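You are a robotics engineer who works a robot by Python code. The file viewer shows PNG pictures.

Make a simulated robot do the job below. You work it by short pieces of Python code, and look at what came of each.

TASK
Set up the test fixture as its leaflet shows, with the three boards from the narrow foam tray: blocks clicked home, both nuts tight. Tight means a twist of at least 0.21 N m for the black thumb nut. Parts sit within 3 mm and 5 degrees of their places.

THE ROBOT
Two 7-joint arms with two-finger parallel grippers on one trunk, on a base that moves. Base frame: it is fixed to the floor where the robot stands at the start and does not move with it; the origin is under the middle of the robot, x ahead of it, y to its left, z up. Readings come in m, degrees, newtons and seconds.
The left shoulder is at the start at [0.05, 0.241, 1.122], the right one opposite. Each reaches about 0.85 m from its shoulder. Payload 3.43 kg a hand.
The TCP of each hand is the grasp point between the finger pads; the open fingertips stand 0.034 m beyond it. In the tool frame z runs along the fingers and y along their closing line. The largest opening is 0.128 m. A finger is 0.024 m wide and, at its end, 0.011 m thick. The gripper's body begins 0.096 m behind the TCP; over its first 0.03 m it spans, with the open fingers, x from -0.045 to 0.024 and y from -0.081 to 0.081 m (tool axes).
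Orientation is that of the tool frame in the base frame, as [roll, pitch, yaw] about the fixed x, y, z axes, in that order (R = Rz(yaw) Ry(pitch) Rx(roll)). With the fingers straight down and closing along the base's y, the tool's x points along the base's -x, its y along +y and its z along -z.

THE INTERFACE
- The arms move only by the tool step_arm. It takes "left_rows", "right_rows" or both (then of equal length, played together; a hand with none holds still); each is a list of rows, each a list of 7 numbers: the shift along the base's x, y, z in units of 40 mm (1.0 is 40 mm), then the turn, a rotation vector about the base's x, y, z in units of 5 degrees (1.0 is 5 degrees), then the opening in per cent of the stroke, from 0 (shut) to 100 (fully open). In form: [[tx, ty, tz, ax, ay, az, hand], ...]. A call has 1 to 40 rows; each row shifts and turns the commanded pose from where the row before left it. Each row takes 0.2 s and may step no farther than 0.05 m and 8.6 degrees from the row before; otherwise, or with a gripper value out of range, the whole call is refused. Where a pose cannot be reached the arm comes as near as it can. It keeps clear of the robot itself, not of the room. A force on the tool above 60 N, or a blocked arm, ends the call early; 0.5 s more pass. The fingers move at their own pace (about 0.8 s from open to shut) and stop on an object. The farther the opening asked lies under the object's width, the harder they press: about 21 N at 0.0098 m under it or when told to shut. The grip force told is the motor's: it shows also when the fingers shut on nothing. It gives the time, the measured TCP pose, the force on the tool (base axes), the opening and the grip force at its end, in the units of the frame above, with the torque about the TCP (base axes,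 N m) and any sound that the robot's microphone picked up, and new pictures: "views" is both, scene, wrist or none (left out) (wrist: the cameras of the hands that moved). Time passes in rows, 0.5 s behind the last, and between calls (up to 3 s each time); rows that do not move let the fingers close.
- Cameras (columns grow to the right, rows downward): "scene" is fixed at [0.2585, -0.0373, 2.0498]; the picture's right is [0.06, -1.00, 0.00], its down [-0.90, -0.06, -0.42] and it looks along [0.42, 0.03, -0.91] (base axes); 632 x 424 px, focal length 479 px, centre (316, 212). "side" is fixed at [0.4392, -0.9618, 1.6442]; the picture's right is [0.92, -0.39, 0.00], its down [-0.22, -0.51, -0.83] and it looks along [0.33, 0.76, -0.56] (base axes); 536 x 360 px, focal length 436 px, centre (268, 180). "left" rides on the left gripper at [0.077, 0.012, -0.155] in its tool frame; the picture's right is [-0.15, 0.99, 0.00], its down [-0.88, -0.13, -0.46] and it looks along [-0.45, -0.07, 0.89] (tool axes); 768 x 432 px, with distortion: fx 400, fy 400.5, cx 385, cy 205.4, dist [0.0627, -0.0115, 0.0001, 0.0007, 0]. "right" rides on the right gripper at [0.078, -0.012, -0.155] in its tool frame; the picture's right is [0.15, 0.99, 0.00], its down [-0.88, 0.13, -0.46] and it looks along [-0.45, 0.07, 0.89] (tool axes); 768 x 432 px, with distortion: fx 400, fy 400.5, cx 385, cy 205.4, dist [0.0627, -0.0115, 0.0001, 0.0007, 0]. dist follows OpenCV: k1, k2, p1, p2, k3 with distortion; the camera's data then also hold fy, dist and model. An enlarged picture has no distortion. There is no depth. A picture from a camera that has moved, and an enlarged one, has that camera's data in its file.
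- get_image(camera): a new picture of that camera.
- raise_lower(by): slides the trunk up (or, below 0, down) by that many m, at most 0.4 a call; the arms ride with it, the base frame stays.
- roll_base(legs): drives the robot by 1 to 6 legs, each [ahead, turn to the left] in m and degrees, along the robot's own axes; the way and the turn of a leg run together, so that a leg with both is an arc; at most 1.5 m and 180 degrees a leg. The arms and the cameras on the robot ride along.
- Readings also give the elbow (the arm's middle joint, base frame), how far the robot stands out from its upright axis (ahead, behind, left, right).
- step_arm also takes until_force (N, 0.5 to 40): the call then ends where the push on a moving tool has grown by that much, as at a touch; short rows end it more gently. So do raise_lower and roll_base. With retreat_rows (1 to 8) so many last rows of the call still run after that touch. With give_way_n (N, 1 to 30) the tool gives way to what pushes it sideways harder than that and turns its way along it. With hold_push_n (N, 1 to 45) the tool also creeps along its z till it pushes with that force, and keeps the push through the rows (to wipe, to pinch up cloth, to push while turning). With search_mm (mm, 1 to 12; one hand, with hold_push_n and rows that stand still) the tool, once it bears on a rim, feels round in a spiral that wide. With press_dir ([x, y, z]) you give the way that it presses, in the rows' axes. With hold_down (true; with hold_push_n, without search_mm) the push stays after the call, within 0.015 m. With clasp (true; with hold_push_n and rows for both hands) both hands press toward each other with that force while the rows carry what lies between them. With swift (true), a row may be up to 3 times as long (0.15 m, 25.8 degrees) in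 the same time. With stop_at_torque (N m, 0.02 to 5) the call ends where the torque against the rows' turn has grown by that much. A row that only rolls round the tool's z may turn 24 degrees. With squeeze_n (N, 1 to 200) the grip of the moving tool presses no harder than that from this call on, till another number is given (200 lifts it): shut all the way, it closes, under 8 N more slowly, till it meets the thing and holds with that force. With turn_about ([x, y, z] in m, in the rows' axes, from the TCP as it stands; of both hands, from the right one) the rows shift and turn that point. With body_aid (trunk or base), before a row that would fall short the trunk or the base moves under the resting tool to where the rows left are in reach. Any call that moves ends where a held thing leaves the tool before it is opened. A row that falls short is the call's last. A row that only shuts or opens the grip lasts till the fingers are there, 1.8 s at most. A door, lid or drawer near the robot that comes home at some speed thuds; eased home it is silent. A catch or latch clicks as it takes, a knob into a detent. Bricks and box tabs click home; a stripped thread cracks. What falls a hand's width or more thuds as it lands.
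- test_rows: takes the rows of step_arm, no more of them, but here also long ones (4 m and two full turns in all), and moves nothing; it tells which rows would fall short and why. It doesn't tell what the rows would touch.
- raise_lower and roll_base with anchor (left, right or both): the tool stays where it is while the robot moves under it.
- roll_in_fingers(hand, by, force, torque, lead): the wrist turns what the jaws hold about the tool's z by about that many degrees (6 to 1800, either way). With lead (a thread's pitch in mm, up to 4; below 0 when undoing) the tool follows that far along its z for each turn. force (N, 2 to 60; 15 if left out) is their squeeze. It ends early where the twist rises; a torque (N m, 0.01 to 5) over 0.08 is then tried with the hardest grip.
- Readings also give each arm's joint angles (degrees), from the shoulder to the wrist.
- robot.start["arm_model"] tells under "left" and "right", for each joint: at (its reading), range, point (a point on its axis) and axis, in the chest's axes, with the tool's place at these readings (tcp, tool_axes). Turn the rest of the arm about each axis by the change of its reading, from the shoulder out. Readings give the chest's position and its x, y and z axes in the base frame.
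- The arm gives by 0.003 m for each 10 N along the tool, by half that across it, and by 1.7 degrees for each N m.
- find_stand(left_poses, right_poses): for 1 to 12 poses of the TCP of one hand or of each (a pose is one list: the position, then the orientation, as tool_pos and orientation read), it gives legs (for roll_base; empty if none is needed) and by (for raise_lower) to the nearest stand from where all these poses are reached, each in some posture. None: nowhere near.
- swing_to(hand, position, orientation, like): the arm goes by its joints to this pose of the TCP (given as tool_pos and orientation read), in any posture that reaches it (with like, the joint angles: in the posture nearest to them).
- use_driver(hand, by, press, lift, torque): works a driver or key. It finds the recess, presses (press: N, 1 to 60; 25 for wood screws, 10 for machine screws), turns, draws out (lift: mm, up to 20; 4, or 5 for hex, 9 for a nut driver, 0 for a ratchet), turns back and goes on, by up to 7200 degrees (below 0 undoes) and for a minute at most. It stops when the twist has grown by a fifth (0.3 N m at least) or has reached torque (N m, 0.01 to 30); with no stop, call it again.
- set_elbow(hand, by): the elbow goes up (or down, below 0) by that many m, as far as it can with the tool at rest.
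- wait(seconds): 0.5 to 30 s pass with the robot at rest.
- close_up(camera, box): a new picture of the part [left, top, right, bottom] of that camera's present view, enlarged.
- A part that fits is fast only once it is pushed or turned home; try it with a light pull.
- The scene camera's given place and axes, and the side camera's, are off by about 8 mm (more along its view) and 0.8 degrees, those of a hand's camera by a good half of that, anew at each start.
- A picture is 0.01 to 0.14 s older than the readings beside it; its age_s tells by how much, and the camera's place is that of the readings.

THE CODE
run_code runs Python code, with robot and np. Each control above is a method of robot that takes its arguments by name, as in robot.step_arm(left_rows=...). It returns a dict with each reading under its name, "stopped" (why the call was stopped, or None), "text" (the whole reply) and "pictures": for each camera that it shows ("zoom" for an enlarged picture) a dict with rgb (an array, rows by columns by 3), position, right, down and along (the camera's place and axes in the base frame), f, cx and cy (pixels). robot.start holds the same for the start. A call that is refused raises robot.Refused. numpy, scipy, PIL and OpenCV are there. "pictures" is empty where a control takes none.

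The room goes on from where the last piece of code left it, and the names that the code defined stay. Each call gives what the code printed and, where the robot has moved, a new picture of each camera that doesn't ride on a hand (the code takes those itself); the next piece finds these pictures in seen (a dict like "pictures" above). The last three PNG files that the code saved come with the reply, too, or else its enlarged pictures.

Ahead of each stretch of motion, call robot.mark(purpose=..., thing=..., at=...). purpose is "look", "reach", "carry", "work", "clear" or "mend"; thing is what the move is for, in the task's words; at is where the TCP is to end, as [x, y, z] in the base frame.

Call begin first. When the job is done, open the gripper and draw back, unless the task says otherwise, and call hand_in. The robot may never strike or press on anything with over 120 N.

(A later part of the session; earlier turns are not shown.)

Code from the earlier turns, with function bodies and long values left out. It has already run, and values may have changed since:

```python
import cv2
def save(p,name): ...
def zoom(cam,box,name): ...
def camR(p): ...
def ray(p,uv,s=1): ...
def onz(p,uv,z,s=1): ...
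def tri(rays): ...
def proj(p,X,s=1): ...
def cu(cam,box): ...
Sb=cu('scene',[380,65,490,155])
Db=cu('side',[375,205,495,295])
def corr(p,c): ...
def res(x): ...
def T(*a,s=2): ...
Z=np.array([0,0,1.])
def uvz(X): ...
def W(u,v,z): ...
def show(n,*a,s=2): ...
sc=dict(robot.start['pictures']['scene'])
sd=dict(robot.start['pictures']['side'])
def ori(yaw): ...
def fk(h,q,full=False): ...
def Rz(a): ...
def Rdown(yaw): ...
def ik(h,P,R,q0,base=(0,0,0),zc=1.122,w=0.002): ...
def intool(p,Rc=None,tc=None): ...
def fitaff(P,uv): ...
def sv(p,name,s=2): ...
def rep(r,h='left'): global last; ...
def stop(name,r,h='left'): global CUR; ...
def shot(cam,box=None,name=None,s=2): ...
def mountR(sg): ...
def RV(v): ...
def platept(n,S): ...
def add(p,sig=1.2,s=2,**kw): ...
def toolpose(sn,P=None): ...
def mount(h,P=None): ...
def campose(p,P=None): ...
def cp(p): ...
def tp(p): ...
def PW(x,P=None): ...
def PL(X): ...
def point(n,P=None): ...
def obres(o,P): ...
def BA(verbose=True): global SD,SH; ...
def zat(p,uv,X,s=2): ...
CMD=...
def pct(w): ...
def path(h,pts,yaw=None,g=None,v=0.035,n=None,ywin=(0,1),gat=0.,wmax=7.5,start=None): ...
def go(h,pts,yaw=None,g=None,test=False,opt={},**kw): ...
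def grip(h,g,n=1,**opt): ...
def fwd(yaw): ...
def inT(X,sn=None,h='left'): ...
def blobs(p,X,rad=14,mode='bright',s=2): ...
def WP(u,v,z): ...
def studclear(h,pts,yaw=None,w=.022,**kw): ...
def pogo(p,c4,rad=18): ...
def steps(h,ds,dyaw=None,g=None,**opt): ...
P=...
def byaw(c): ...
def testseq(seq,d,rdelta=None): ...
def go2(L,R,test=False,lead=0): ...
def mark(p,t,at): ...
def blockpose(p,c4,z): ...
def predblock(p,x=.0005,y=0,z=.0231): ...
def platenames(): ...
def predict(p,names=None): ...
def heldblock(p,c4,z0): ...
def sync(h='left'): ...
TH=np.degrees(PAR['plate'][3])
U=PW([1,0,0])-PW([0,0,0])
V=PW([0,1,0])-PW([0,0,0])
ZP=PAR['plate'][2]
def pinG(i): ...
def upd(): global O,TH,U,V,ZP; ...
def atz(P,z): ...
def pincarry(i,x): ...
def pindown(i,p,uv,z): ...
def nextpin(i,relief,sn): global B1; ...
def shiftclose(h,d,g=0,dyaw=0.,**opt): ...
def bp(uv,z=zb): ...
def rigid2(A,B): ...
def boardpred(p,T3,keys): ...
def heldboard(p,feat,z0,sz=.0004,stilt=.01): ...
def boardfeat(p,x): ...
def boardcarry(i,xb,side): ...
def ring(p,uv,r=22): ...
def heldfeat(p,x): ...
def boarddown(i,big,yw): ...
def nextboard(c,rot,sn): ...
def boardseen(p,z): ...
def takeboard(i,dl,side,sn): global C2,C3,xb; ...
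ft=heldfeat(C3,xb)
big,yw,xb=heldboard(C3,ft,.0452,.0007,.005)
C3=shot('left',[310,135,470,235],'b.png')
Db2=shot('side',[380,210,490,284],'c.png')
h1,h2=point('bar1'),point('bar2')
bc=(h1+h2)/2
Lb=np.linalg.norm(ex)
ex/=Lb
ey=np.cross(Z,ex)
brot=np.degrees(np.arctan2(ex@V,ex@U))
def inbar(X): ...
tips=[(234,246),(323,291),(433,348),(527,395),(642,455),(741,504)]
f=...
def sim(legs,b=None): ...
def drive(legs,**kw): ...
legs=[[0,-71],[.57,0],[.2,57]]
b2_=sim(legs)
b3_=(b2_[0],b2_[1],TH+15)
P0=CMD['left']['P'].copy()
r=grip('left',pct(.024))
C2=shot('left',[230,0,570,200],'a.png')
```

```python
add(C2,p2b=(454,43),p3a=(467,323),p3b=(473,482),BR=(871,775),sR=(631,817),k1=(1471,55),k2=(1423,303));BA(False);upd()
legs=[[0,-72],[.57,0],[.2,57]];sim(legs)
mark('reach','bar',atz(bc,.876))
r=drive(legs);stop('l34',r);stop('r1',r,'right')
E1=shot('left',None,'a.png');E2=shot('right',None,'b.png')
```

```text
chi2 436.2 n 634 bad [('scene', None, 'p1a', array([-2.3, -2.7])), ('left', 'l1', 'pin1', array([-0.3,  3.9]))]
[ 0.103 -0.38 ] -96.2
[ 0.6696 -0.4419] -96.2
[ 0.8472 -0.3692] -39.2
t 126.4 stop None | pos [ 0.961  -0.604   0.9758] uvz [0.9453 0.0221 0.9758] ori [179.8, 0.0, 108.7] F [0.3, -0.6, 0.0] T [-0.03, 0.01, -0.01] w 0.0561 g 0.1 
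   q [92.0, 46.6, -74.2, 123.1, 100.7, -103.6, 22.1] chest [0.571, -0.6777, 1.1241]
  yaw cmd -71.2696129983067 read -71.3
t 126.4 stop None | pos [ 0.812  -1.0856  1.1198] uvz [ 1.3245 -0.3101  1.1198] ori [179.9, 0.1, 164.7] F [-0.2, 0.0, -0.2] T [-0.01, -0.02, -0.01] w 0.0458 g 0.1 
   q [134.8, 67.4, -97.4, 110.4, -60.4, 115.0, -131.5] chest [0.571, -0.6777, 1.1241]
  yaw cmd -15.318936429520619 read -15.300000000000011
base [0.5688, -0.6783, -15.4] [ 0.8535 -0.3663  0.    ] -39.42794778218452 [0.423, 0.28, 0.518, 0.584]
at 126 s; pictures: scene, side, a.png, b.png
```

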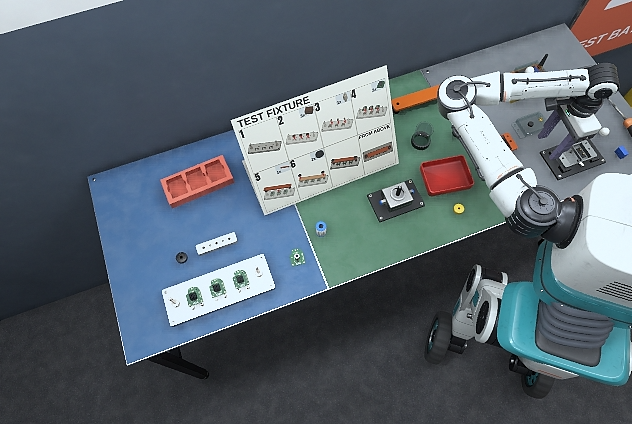

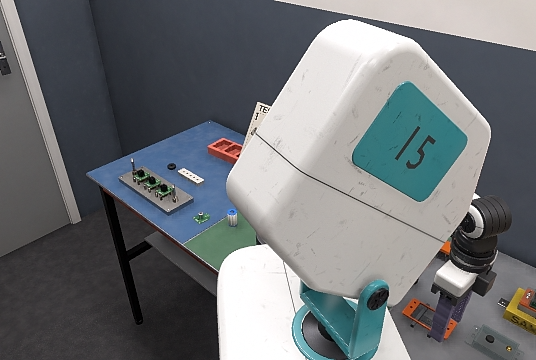

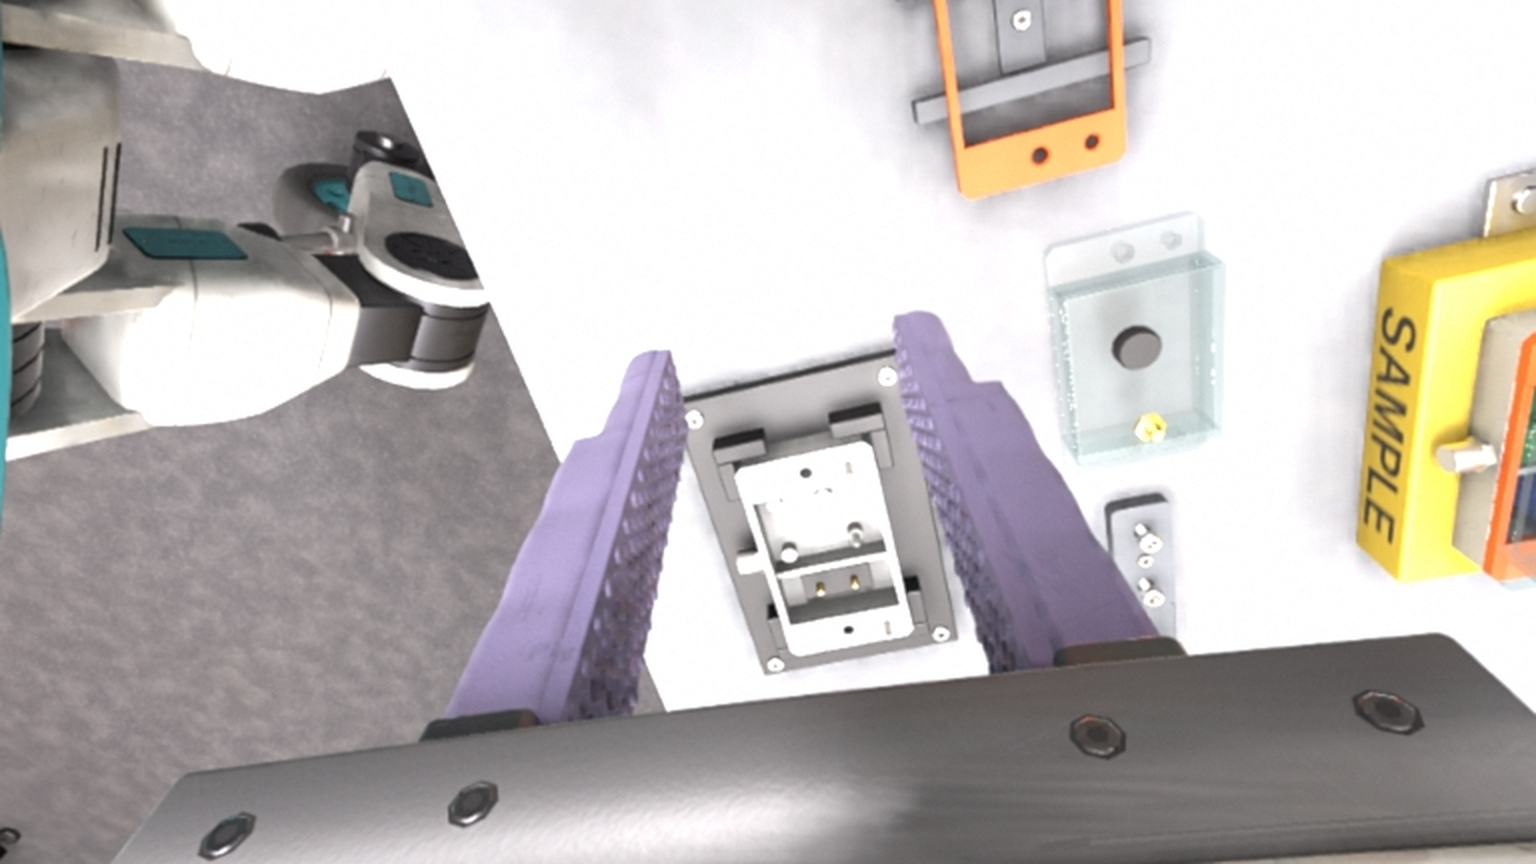

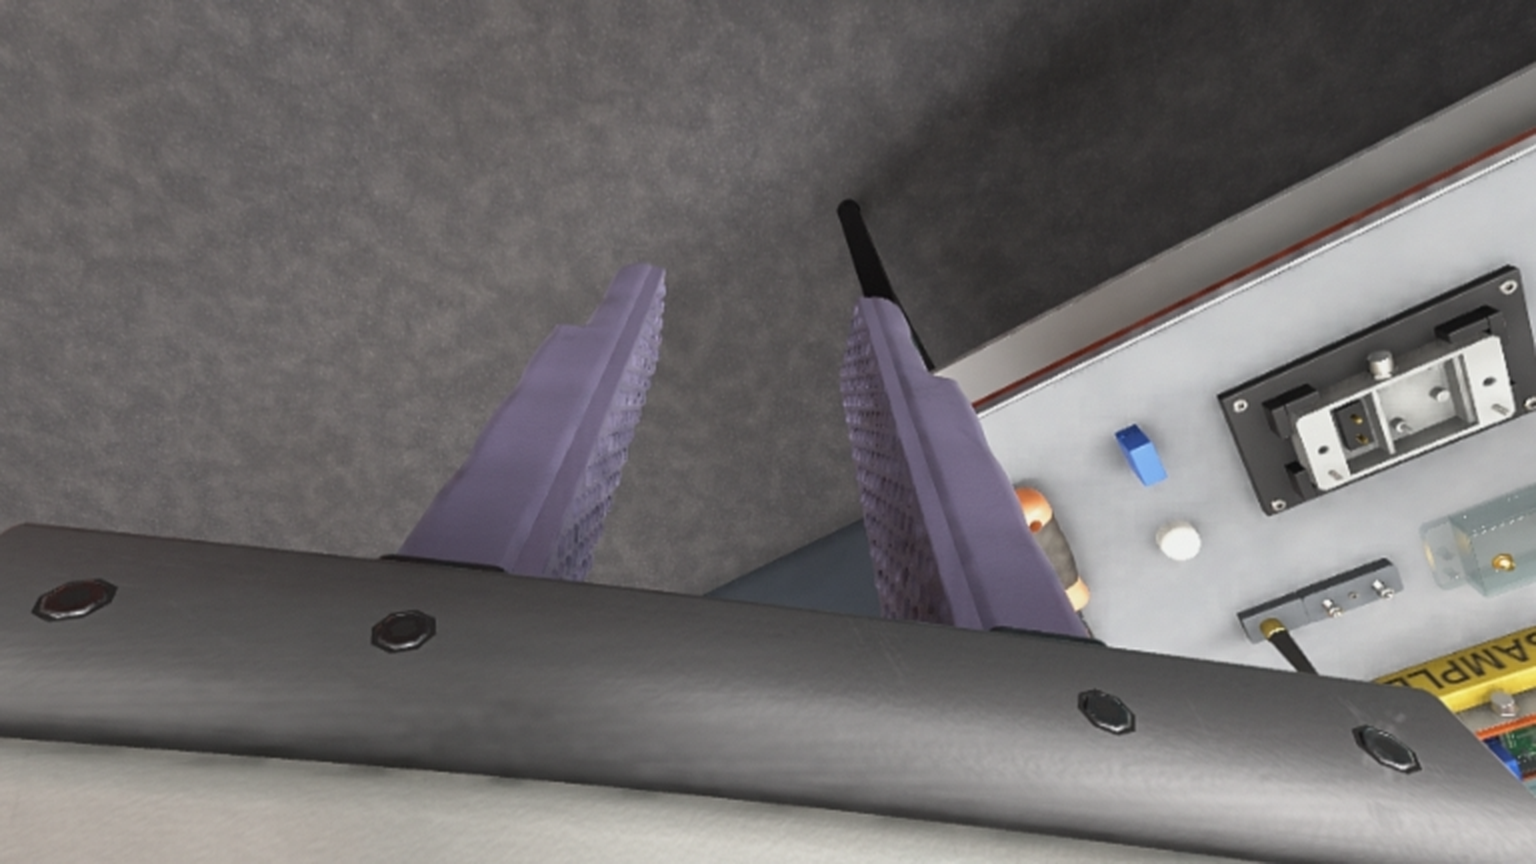

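```python
h1,h2=point('bar1'),point('bar2');bc=(h1+h2)/2
G=atz(bc,.925);pts=[atz(bc-.03*V,.975),G]
go('left',pts,TH-90+brot,test=True)
mark('reach','bar',atz(bc,.876))
go('left',pts,TH-90+brot);stop('l35',last)
B1=shot('left',None,'a.png');B2=shot('left',[340,260,490,345],'b.png');B3=shot('left',[60,0,660,340],'c.png');print(predict(B3,['bar1','bar2','n2','snap']))
```

```text
13 every row is in reach
t 129.4 stop None | pos [ 1.1909 -0.321   0.9245] uvz [0.7805 0.3473 0.9245] ori [180.0, -0.2, 113.2] F [-0.3, 0.1, -0.4] T [0.03, 0.03, -0.02] w 0.0561 g 0.1 
   q [84.3, 63.3, -74.2, 68.5, 83.6, -99.2, -47.2] chest [0.5728, -0.6765, 1.1274]
    left joints allow a turn about the tool's z of : [120.0, -220.0]
   err mm [-1.3555 -0.1115 -0.5   ]
{'bar2': (914, 786), 'n2': (351, 545), 'snap': (1256, 463)}
at 129 s; pictures: scene, side, a.png, b.png, c.png
```

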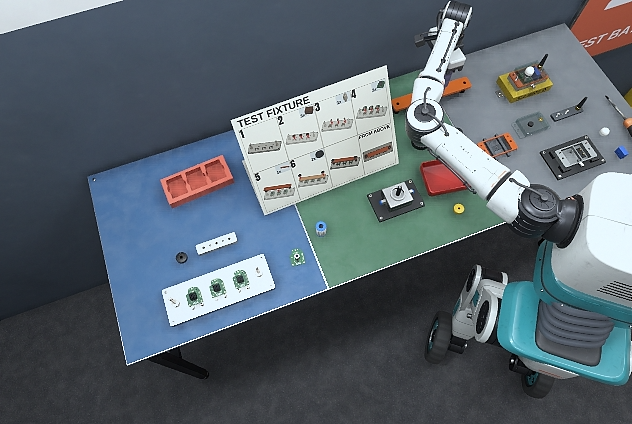

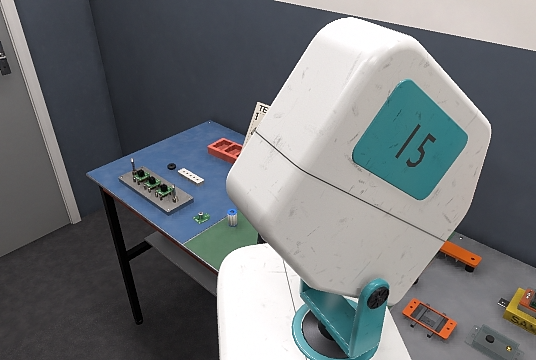

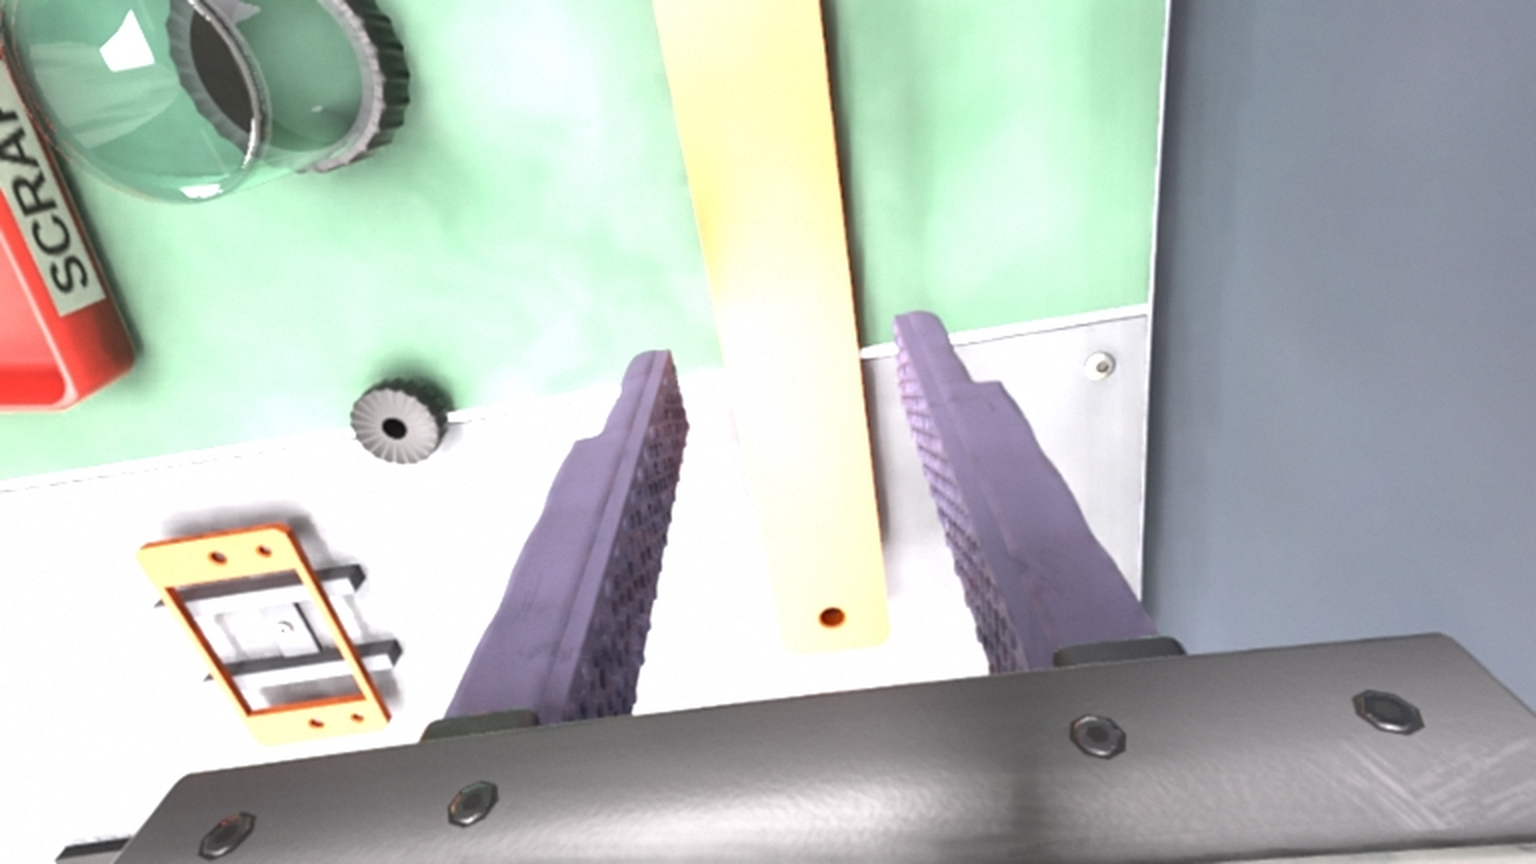

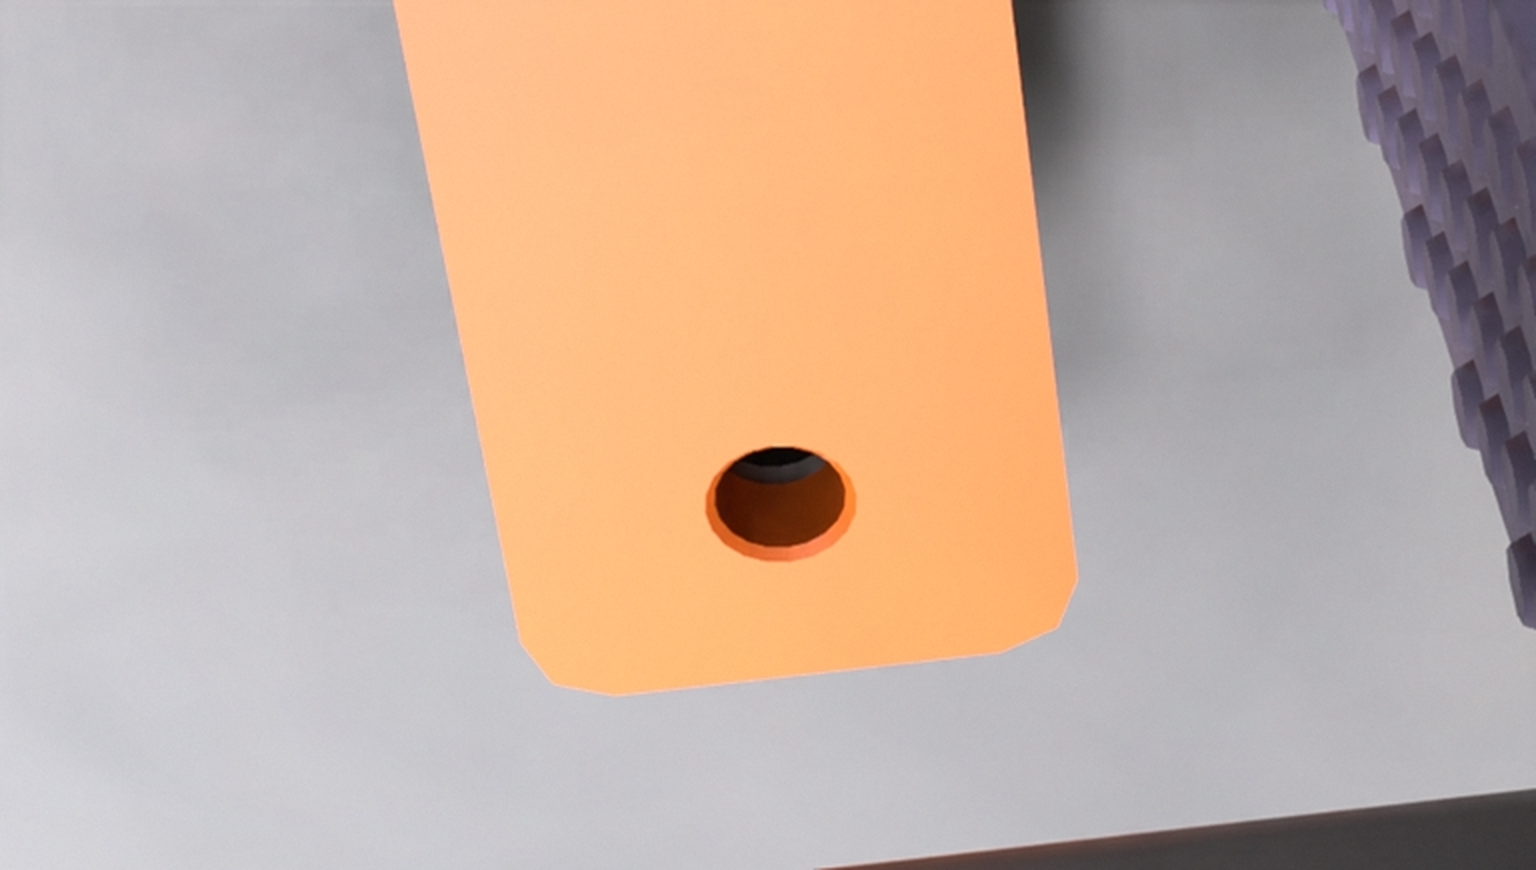

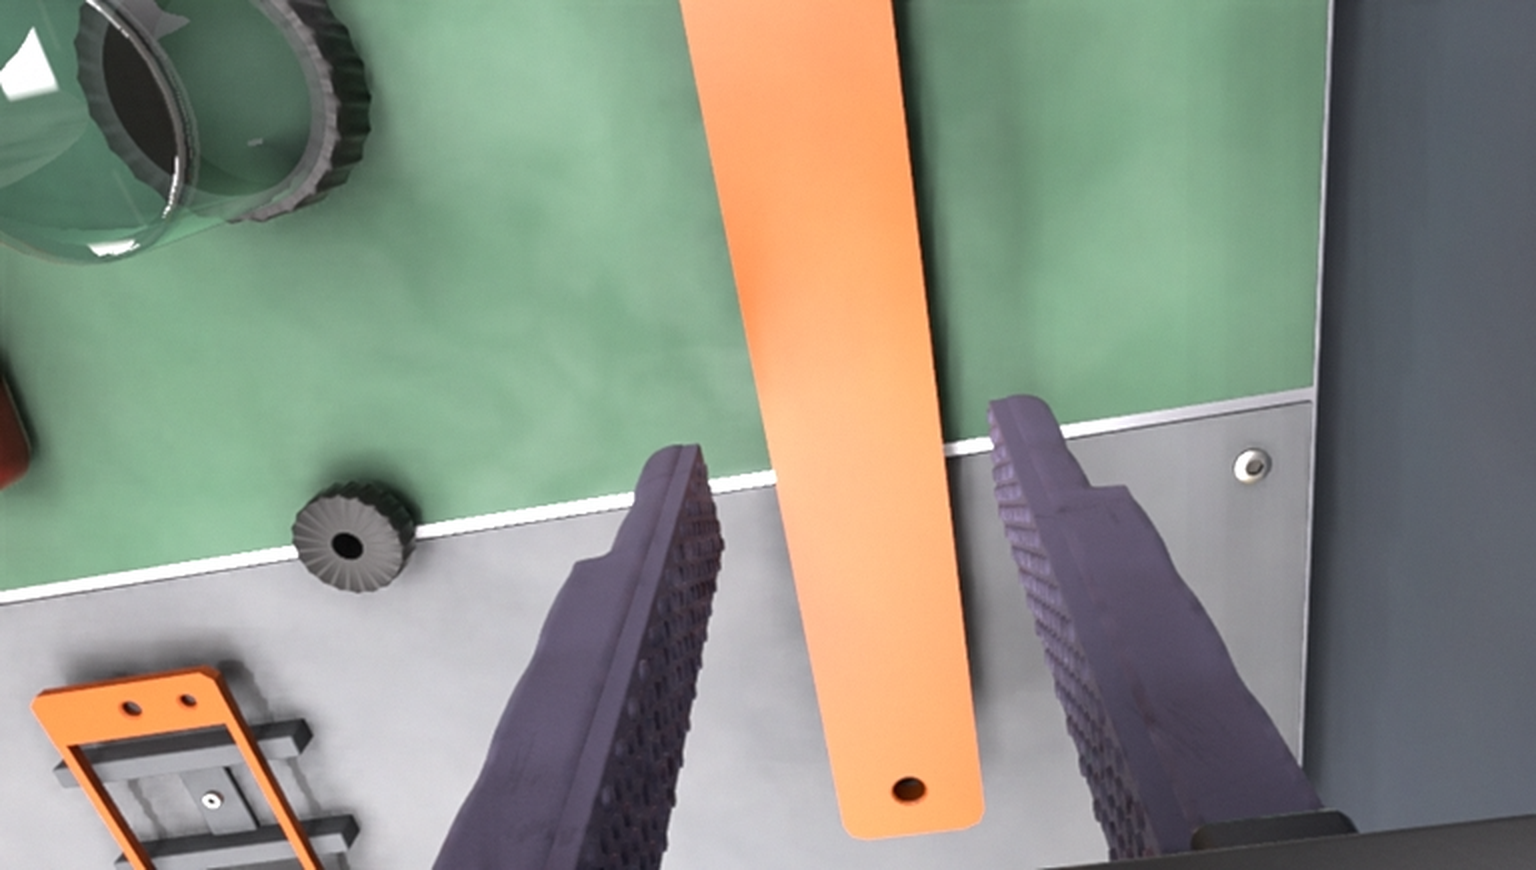

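```python
add(B2,sig=2.5,bar2=(781,504));add(B3,n2=(348,546),snap=(1254,467),o1=(131,708),o2=(187,700),o3=(210,801))
add(Sb,o2=(1067,759),o1=(1095,805),o3=(1211,775))
BA(False);upd()
h1,h2=point('bar1'),point('bar2');print(uvz(h1),uvz(h2),uvz(point('n2')),np.linalg.norm(h2-h1),inT(h2)*1e3,inT(h1)*1e3)
def baredges(p,z,rows):
    im=p['rgb'].astype(float);s=im[...,0]-im[...,2];Lp=[];Rp=[]
    for v in rows:
        a=s[v];c=int(proj(tp(p),[onz(tp(p),(400,v),z)[0],0,z])[0,0]);
        for sg,out in((-1,Lp),(1,Rp)):
            u=c
            while a[u+sg]>.5*a[u-3*sg] and 3<u<im.shape[1]-5: u+=sg
            hi=a[u-3*sg];lo=a[u+4*sg];e=u-2.5*sg+sg*sum(np.clip((a[u+k*sg]-lo)/(hi-lo),0,1) for k in range(-2,4))
            out.append(onz(tp(p),(e,v),z)[:2]*1e3)
    res=[]
    for A in(np.array(Lp),np.array(Rp)):
        c=np.polyfit(A[:,0],A[:,1],1);res.append(c);print('edge slope deg',np.degrees(c[0]).round(3),'y0',c[1].round(2),'rms',np.std(np.polyval(c,A[:,0])-A[:,1]).round(3),'x',A[0,0].round(),A[-1,0].round())
    return (res[0]+res[1])/2
ce=baredges(B3,inT(h2)[2],list(range(5,215,6))+list(range(250,395,6)));print(ce)
t,R=toolpose('l35');xh=inT(h2);ctr=np.array([xh[0]+.112,ce[1]/1e3,xh[2]]);print(ctr)
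sync();G=t+R@ctr+.019*Z
go('left',[G],CMD['left']['yaw']-float(np.degrees(ce[0])),n=5);stop('l36',last)
B4=shot('left',[0,0,680,360],'a.png');B5=shot('left',[350,290,500,375],'b.png');print(predict(B4,['bar2','n2','snap','o1','o2','o3']),predict(B5,['bar2']))
```

```text
chi2 447.6 n 652 bad [('scene', None, 'p1a', array([-2.2, -2.7])), ('scene', None, 'A3', array([0.6, 3.3])), ('left', 'l1', 'pin1', array([-0.4,  3.9]))]
[0.669  0.3497 0.857 ] [0.8931 0.3461 0.8572] [0.803  0.2063 0.8345] 0.2240683959183032 [-112.9593    0.0947   67.064 ] [111.1056   0.9905  67.9284]
edge slope deg 0.182 y0 -19.92 rms 0.032 x 88.0 -109.0
edge slope deg 0.175 y0 20.66 rms 0.093 x 82.0 -115.0
[0.0031 0.3716]
[-0.001   0.0004  0.0671]
t 130.9 stop None | pos [ 1.1926 -0.3223  0.8774] uvz [0.7823 0.3485 0.8774] ori [179.9, -0.2, 113.2] F [-0.1, -0.3, 0.0] T [-0.01, 0.01, -0.02] w 0.0561 g 0.1 
   q [81.0, 63.4, -78.1, 68.5, 84.7, -92.3, -46.9] chest [0.572, -0.6768, 1.1237]
    left joints allow a turn about the tool's z of : [120.0, -220.0]
   err mm [ 1.2585 -0.7832  0.8693]
{'bar2': (945, 851), 'n2': (345, 596), 'snap': (1310, 507), 'o1': (126, 760), 'o2': (184, 751), 'o3': (218, 847)} {'bar2': (710, 715)}
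at 131 s; pictures: scene, side, a.png, b.png
```

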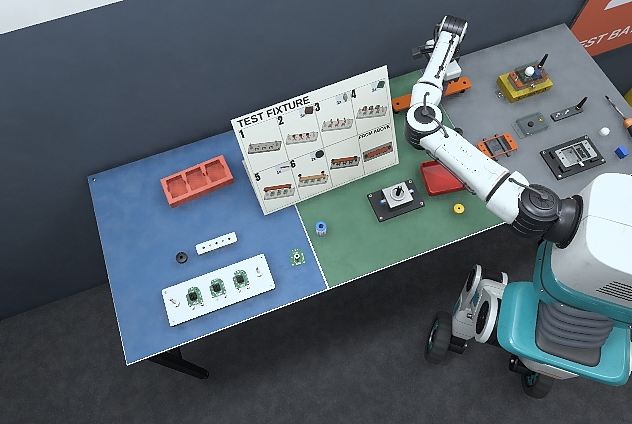

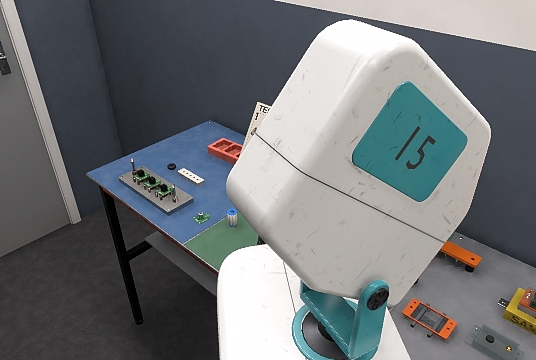

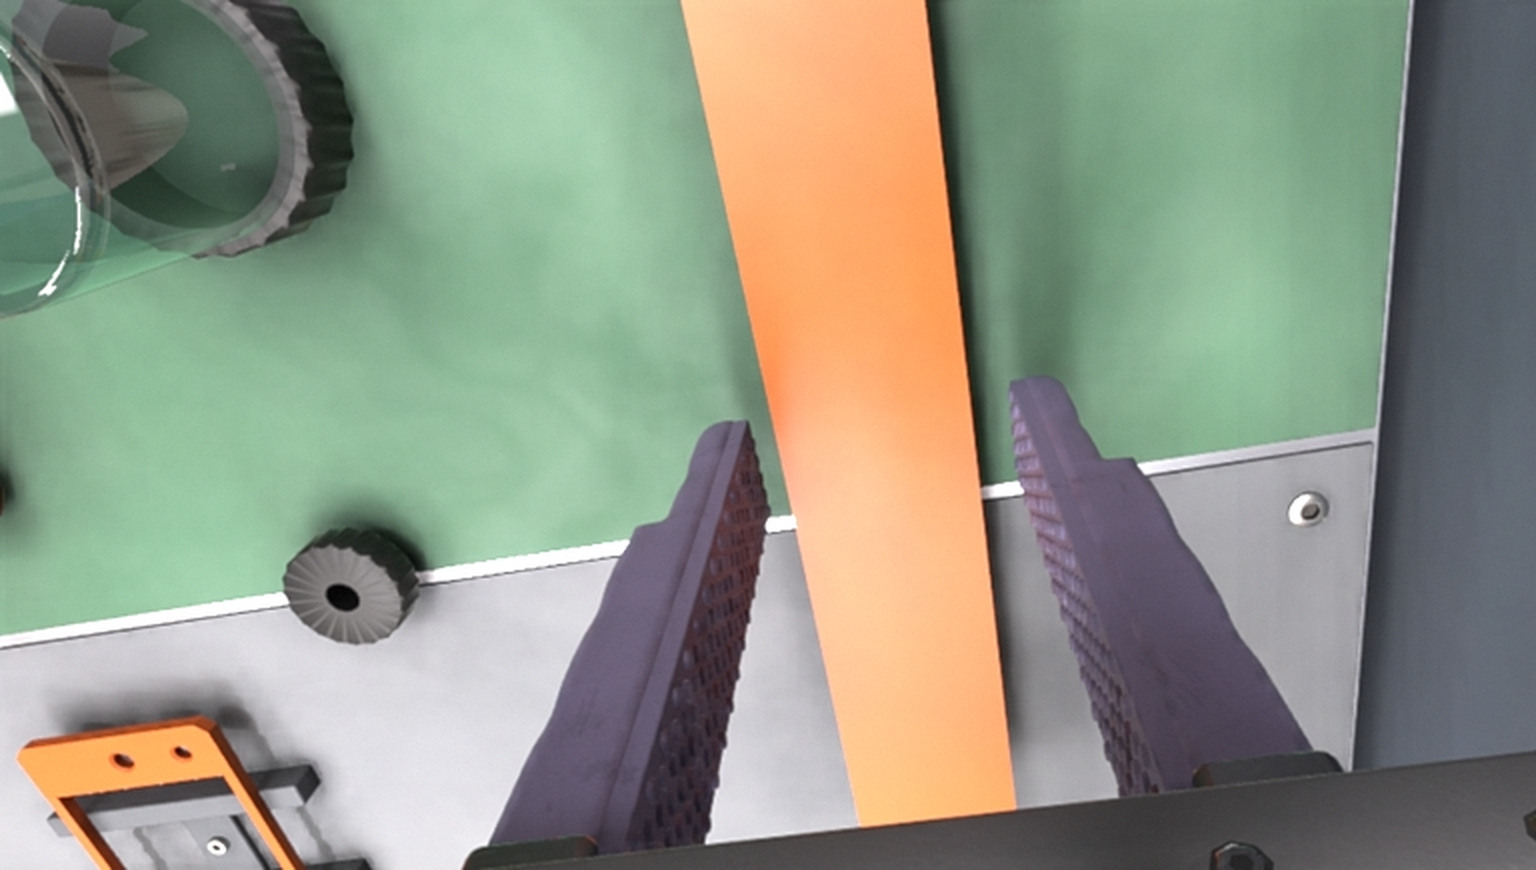

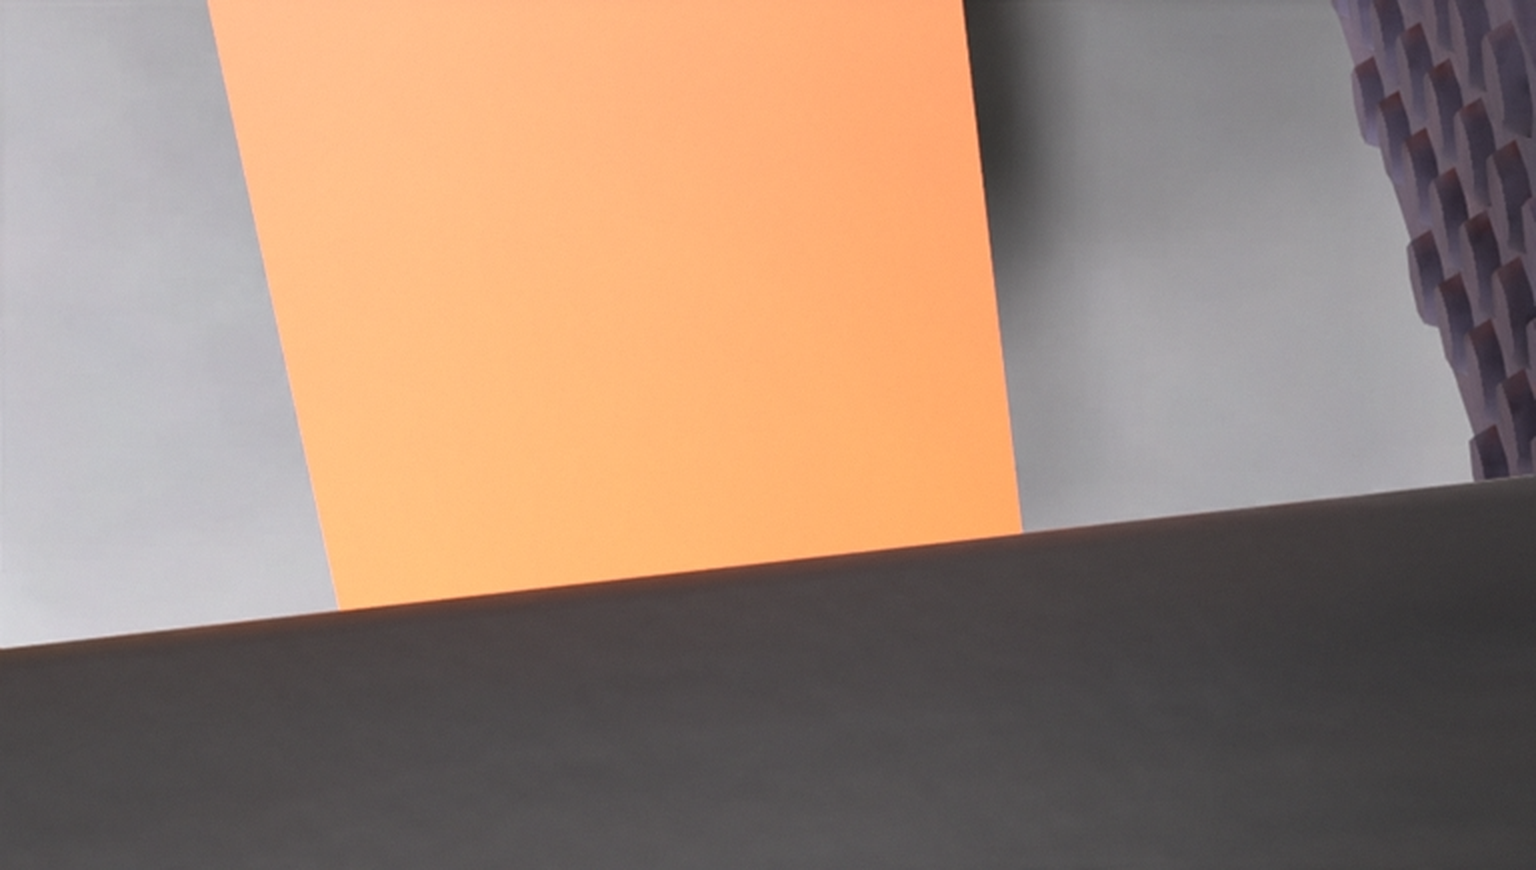

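```python
add(B4,n2=(342,597),snap=(1311,510),o1=(123,761),o2=(182,752),o3=(216,847))
r=grip('left',0);assert .037<r['left_width']<.043;stop('l37',r)
B6=shot('left',[0,0,680,360],'a.png')
def shiftof(p,q,uv,r=22):
    u,v=(np.array(uv)//2).astype(int);g=lambda p:cv2.cvtColor(p['rgb'],cv2.COLOR_RGB2GRAY).astype(np.float32)[max(v-r,0):v+r,max(u-r,0):u+r]
    _,Wm=cv2.findTransformECC(g(p),g(q),np.eye(2,3,dtype=np.float32),cv2.MOTION_TRANSLATION);return Wm[:,2]*2
pts_=dict(n2=(342,597),snap=(1311,510),o1=(123,761),o2=(182,752),o3=(216,847));sh={k:shiftof(B4,B6,uv) for k,uv in pts_.items()};print(sh)
add(B6,**{k:np.array(uv)+sh[k] for k,uv in pts_.items()});BA(False);upd()
BARH=[inT(point('bar1')),inT(point('bar2'))];print(BARH[0]*1e3,BARH[1]*1e3)
rowsB=list(range(5,195,6))+list(range(290,395,6))
for p in(B4,B6): print(baredges(p,BARH[1][2],list(range(5,180,5))))
print('spigot',uvz(T((sc,(400,187)),(sd,(297,232)),s=1)[0]))
Sbar=shot('scene',[385,70,480,125],'b.png')
```

```text
t 132.0 stop None | pos [ 1.1925 -0.3224  0.8772] uvz [0.7823 0.3484 0.8772] ori [179.9, -0.2, 113.2] F [0.1, 0.4, -0.1] T [-0.02, 0.02, -0.04] w 0.04 g 21.5 
   q [80.9, 63.5, -78.0, 68.6, 84.7, -92.2, -46.9] chest [0.572, -0.6768, 1.1237]
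    left_mean force : [-0.19, -0.11, -0.07]
    right_mean force : [0.28, -0.06, 0.01]
    left joints allow a turn about the tool's z of : [120.0, -220.0]
{'n2': array([ 0.4302, -0.0865], dtype=float32), 'snap': array([-0.1601, -0.3016], dtype=float32), 'o1': array([ 0.3165, -0.1634], dtype=float32), 'o2': array([ 0.3202, -0.1552], dtype=float32), 'o3': array([ 0.5678, -0.3399], dtype=float32)}
chi2 463.0 n 672 bad [('scene', None, 'p1a', array([-2.2, -2.7])), ('scene', None, 'A3', array([0.6, 3.3])), ('left', 'l1', 'pin1', array([-0.4,  3.9]))]
[113.0953  -0.4641  19.8119] [-110.8323   -1.1411   19.1671]
edge slope deg 0.13 y0 -21.15 rms 0.015 x 92.0 32.0
edge slope deg 0.16 y0 19.25 rms 0.026 x 85.0 25.0
[ 0.0025 -0.9475]
edge slope deg 0.093 y0 -20.02 rms 0.015 x 91.0 31.0
edge slope deg 0.157 y0 20.31 rms 0.024 x 85.0 25.0
[0.0022 0.1457]
spigot [0.5381 0.0694 0.9136]
at 132 s; pictures: scene, side, a.png, b.png
```

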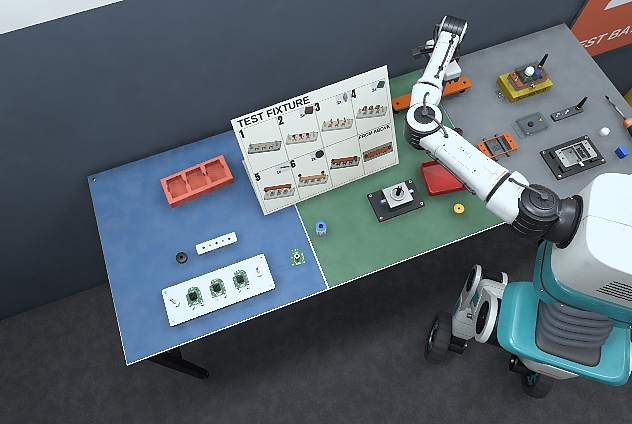

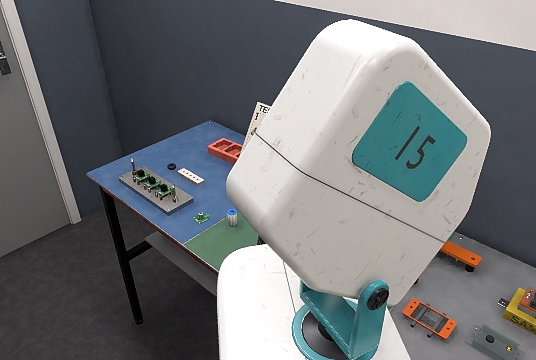

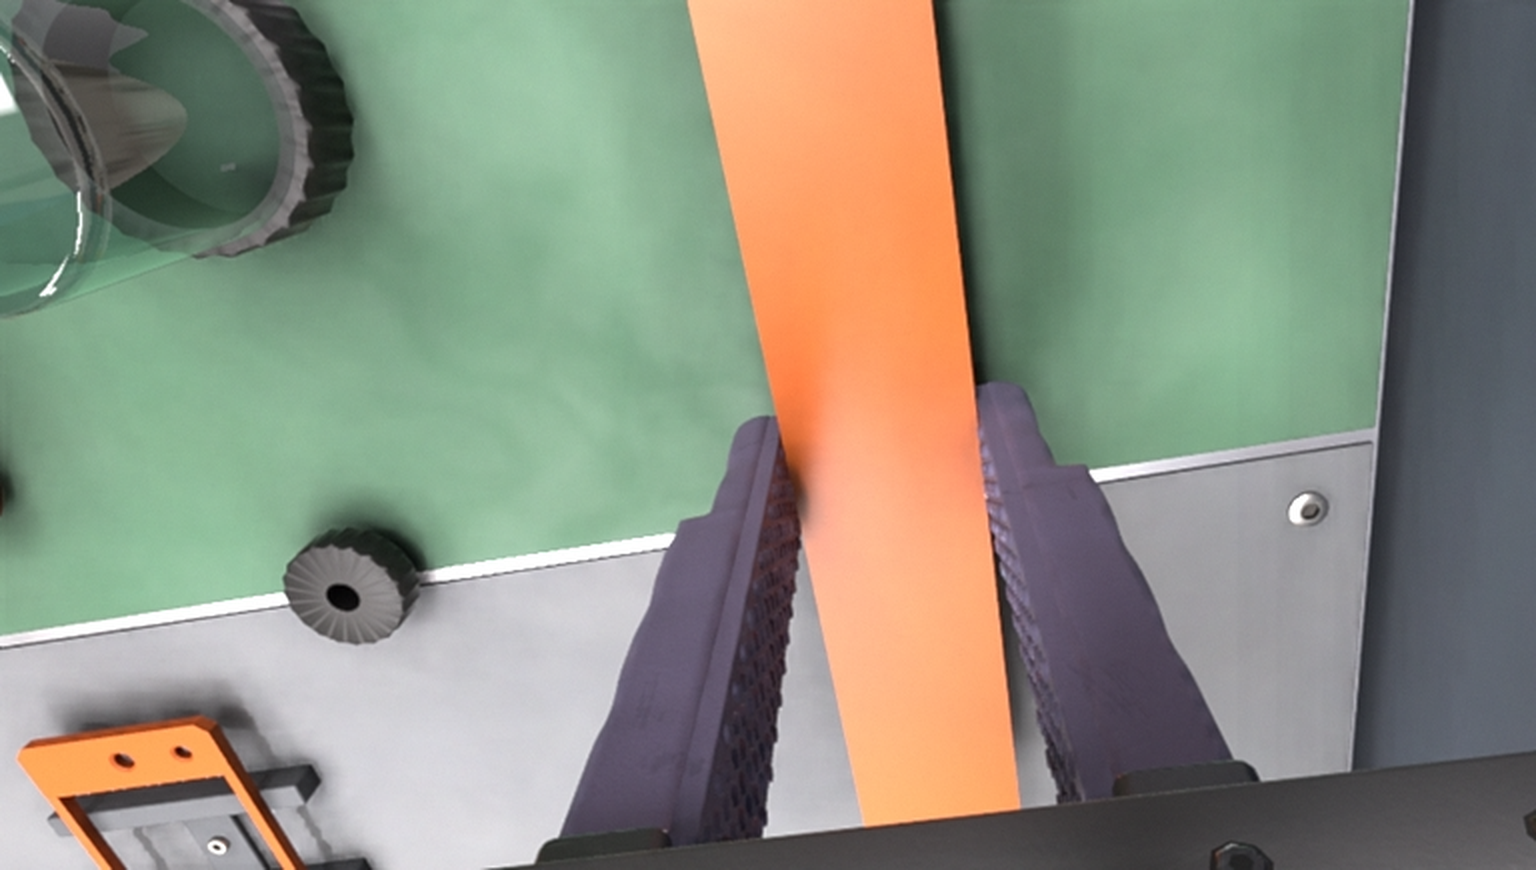

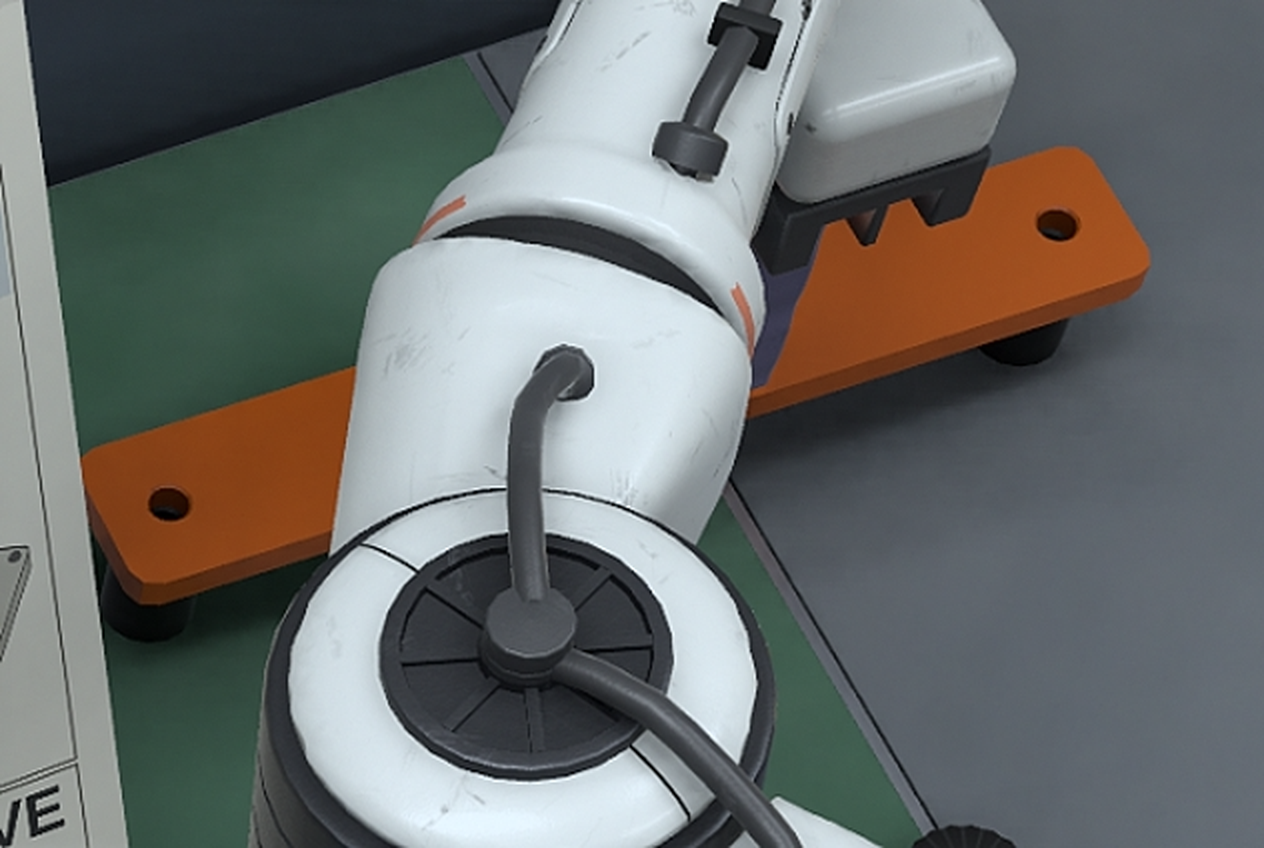

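```python
def heading(): a=last['chest axes'][0];return float(np.degrees(np.arctan2(a[1],a[0])))
def CH(x,y,z): return atz(np.array(last['chest position'])+Rz(heading())@[x,y,0],z)
P0=CMD['left']['P'].copy();pts=[atz(P0,.94),atz(P0+.01*U,1.005),CH(.38,.22,1.005)]
go('left',pts,heading()-90,ywin=(.25,1),v=.032,test=True)
mark('carry','bar',WP(0,0,ZP+.069))
r=go('left',pts,heading()-90,ywin=(.25,1),v=.032);assert not r['stopped']
mark('reach','black thumb nut',atz(point('n2'),.857))
r=drive([[0,TH+15-heading()]]);stop('l38',r);stop('r2',r,'right')
E1=shot('left',[0,0,680,360],'a.png');E2=shot('right',None,'b.png');print(predict(E2,['n2','o1','o2','o3','snap']))
```

```text
16 every row is in reach
t 135.7 stop None | pos [ 0.9978 -0.567   1.0057] uvz [0.9265 0.071  1.0057] ori [-179.9, 0.2, 74.9] F [1.1, -0.1, -1.3] T [-0.01, 0.02, -0.04] w 0.04 g 21.2 
   q [98.3, 53.1, -76.9, 117.1, 104.0, -105.0, -23.3] chest [0.5721, -0.6768, 1.1242]
    left joints allow a turn about the tool's z of : [150.0, -200.0]
   err mm [ 1.2253 -2.1656  0.7   ]
t 138.5 stop None | pos [ 0.7309 -0.2675  1.0055] uvz [ 0.5443 -0.0509  1.0055] ori [179.9, -0.3, 129.1] F [-0.2, 0.1, -1.1] T [-0.02, -0.01, 0.02] w 0.04 g 20.6 
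   q [98.4, 52.9, -76.9, 117.3, 103.8, -105.3, -23.0] chest [0.5721, -0.6769, 1.1242]
  yaw cmd -51.12097044625047 read -50.900000000000006
t 138.5 stop None | pos [ 1.0454 -0.7206  1.1189] uvz [1.0862 0.052  1.1189] ori [179.9, 0.0, -141.0] F [-0.2, -0.5, -0.1] T [-0.03, -0.03, 0.04] w 0.0458 g 0.0 
   q [134.6, 67.4, -97.3, 110.4, -60.5, 115.0, -131.5] chest [0.5721, -0.6769, 1.1242]
  yaw cmd 38.855412332539174 read -321.0
base [0.5718, -0.6811, 39.0] [ 0.8574 -0.3646  0.    ] 14.982971805941052 [0.446, 0.28, 0.541, 0.584]
{'n2': (1064, 551), 'o1': (1081, 424), 'o2': (1065, 447), 'o3': (1015, 392), 'snap': (865, 760)}
at 139 s; pictures: scene, side, a.png, b.png
```

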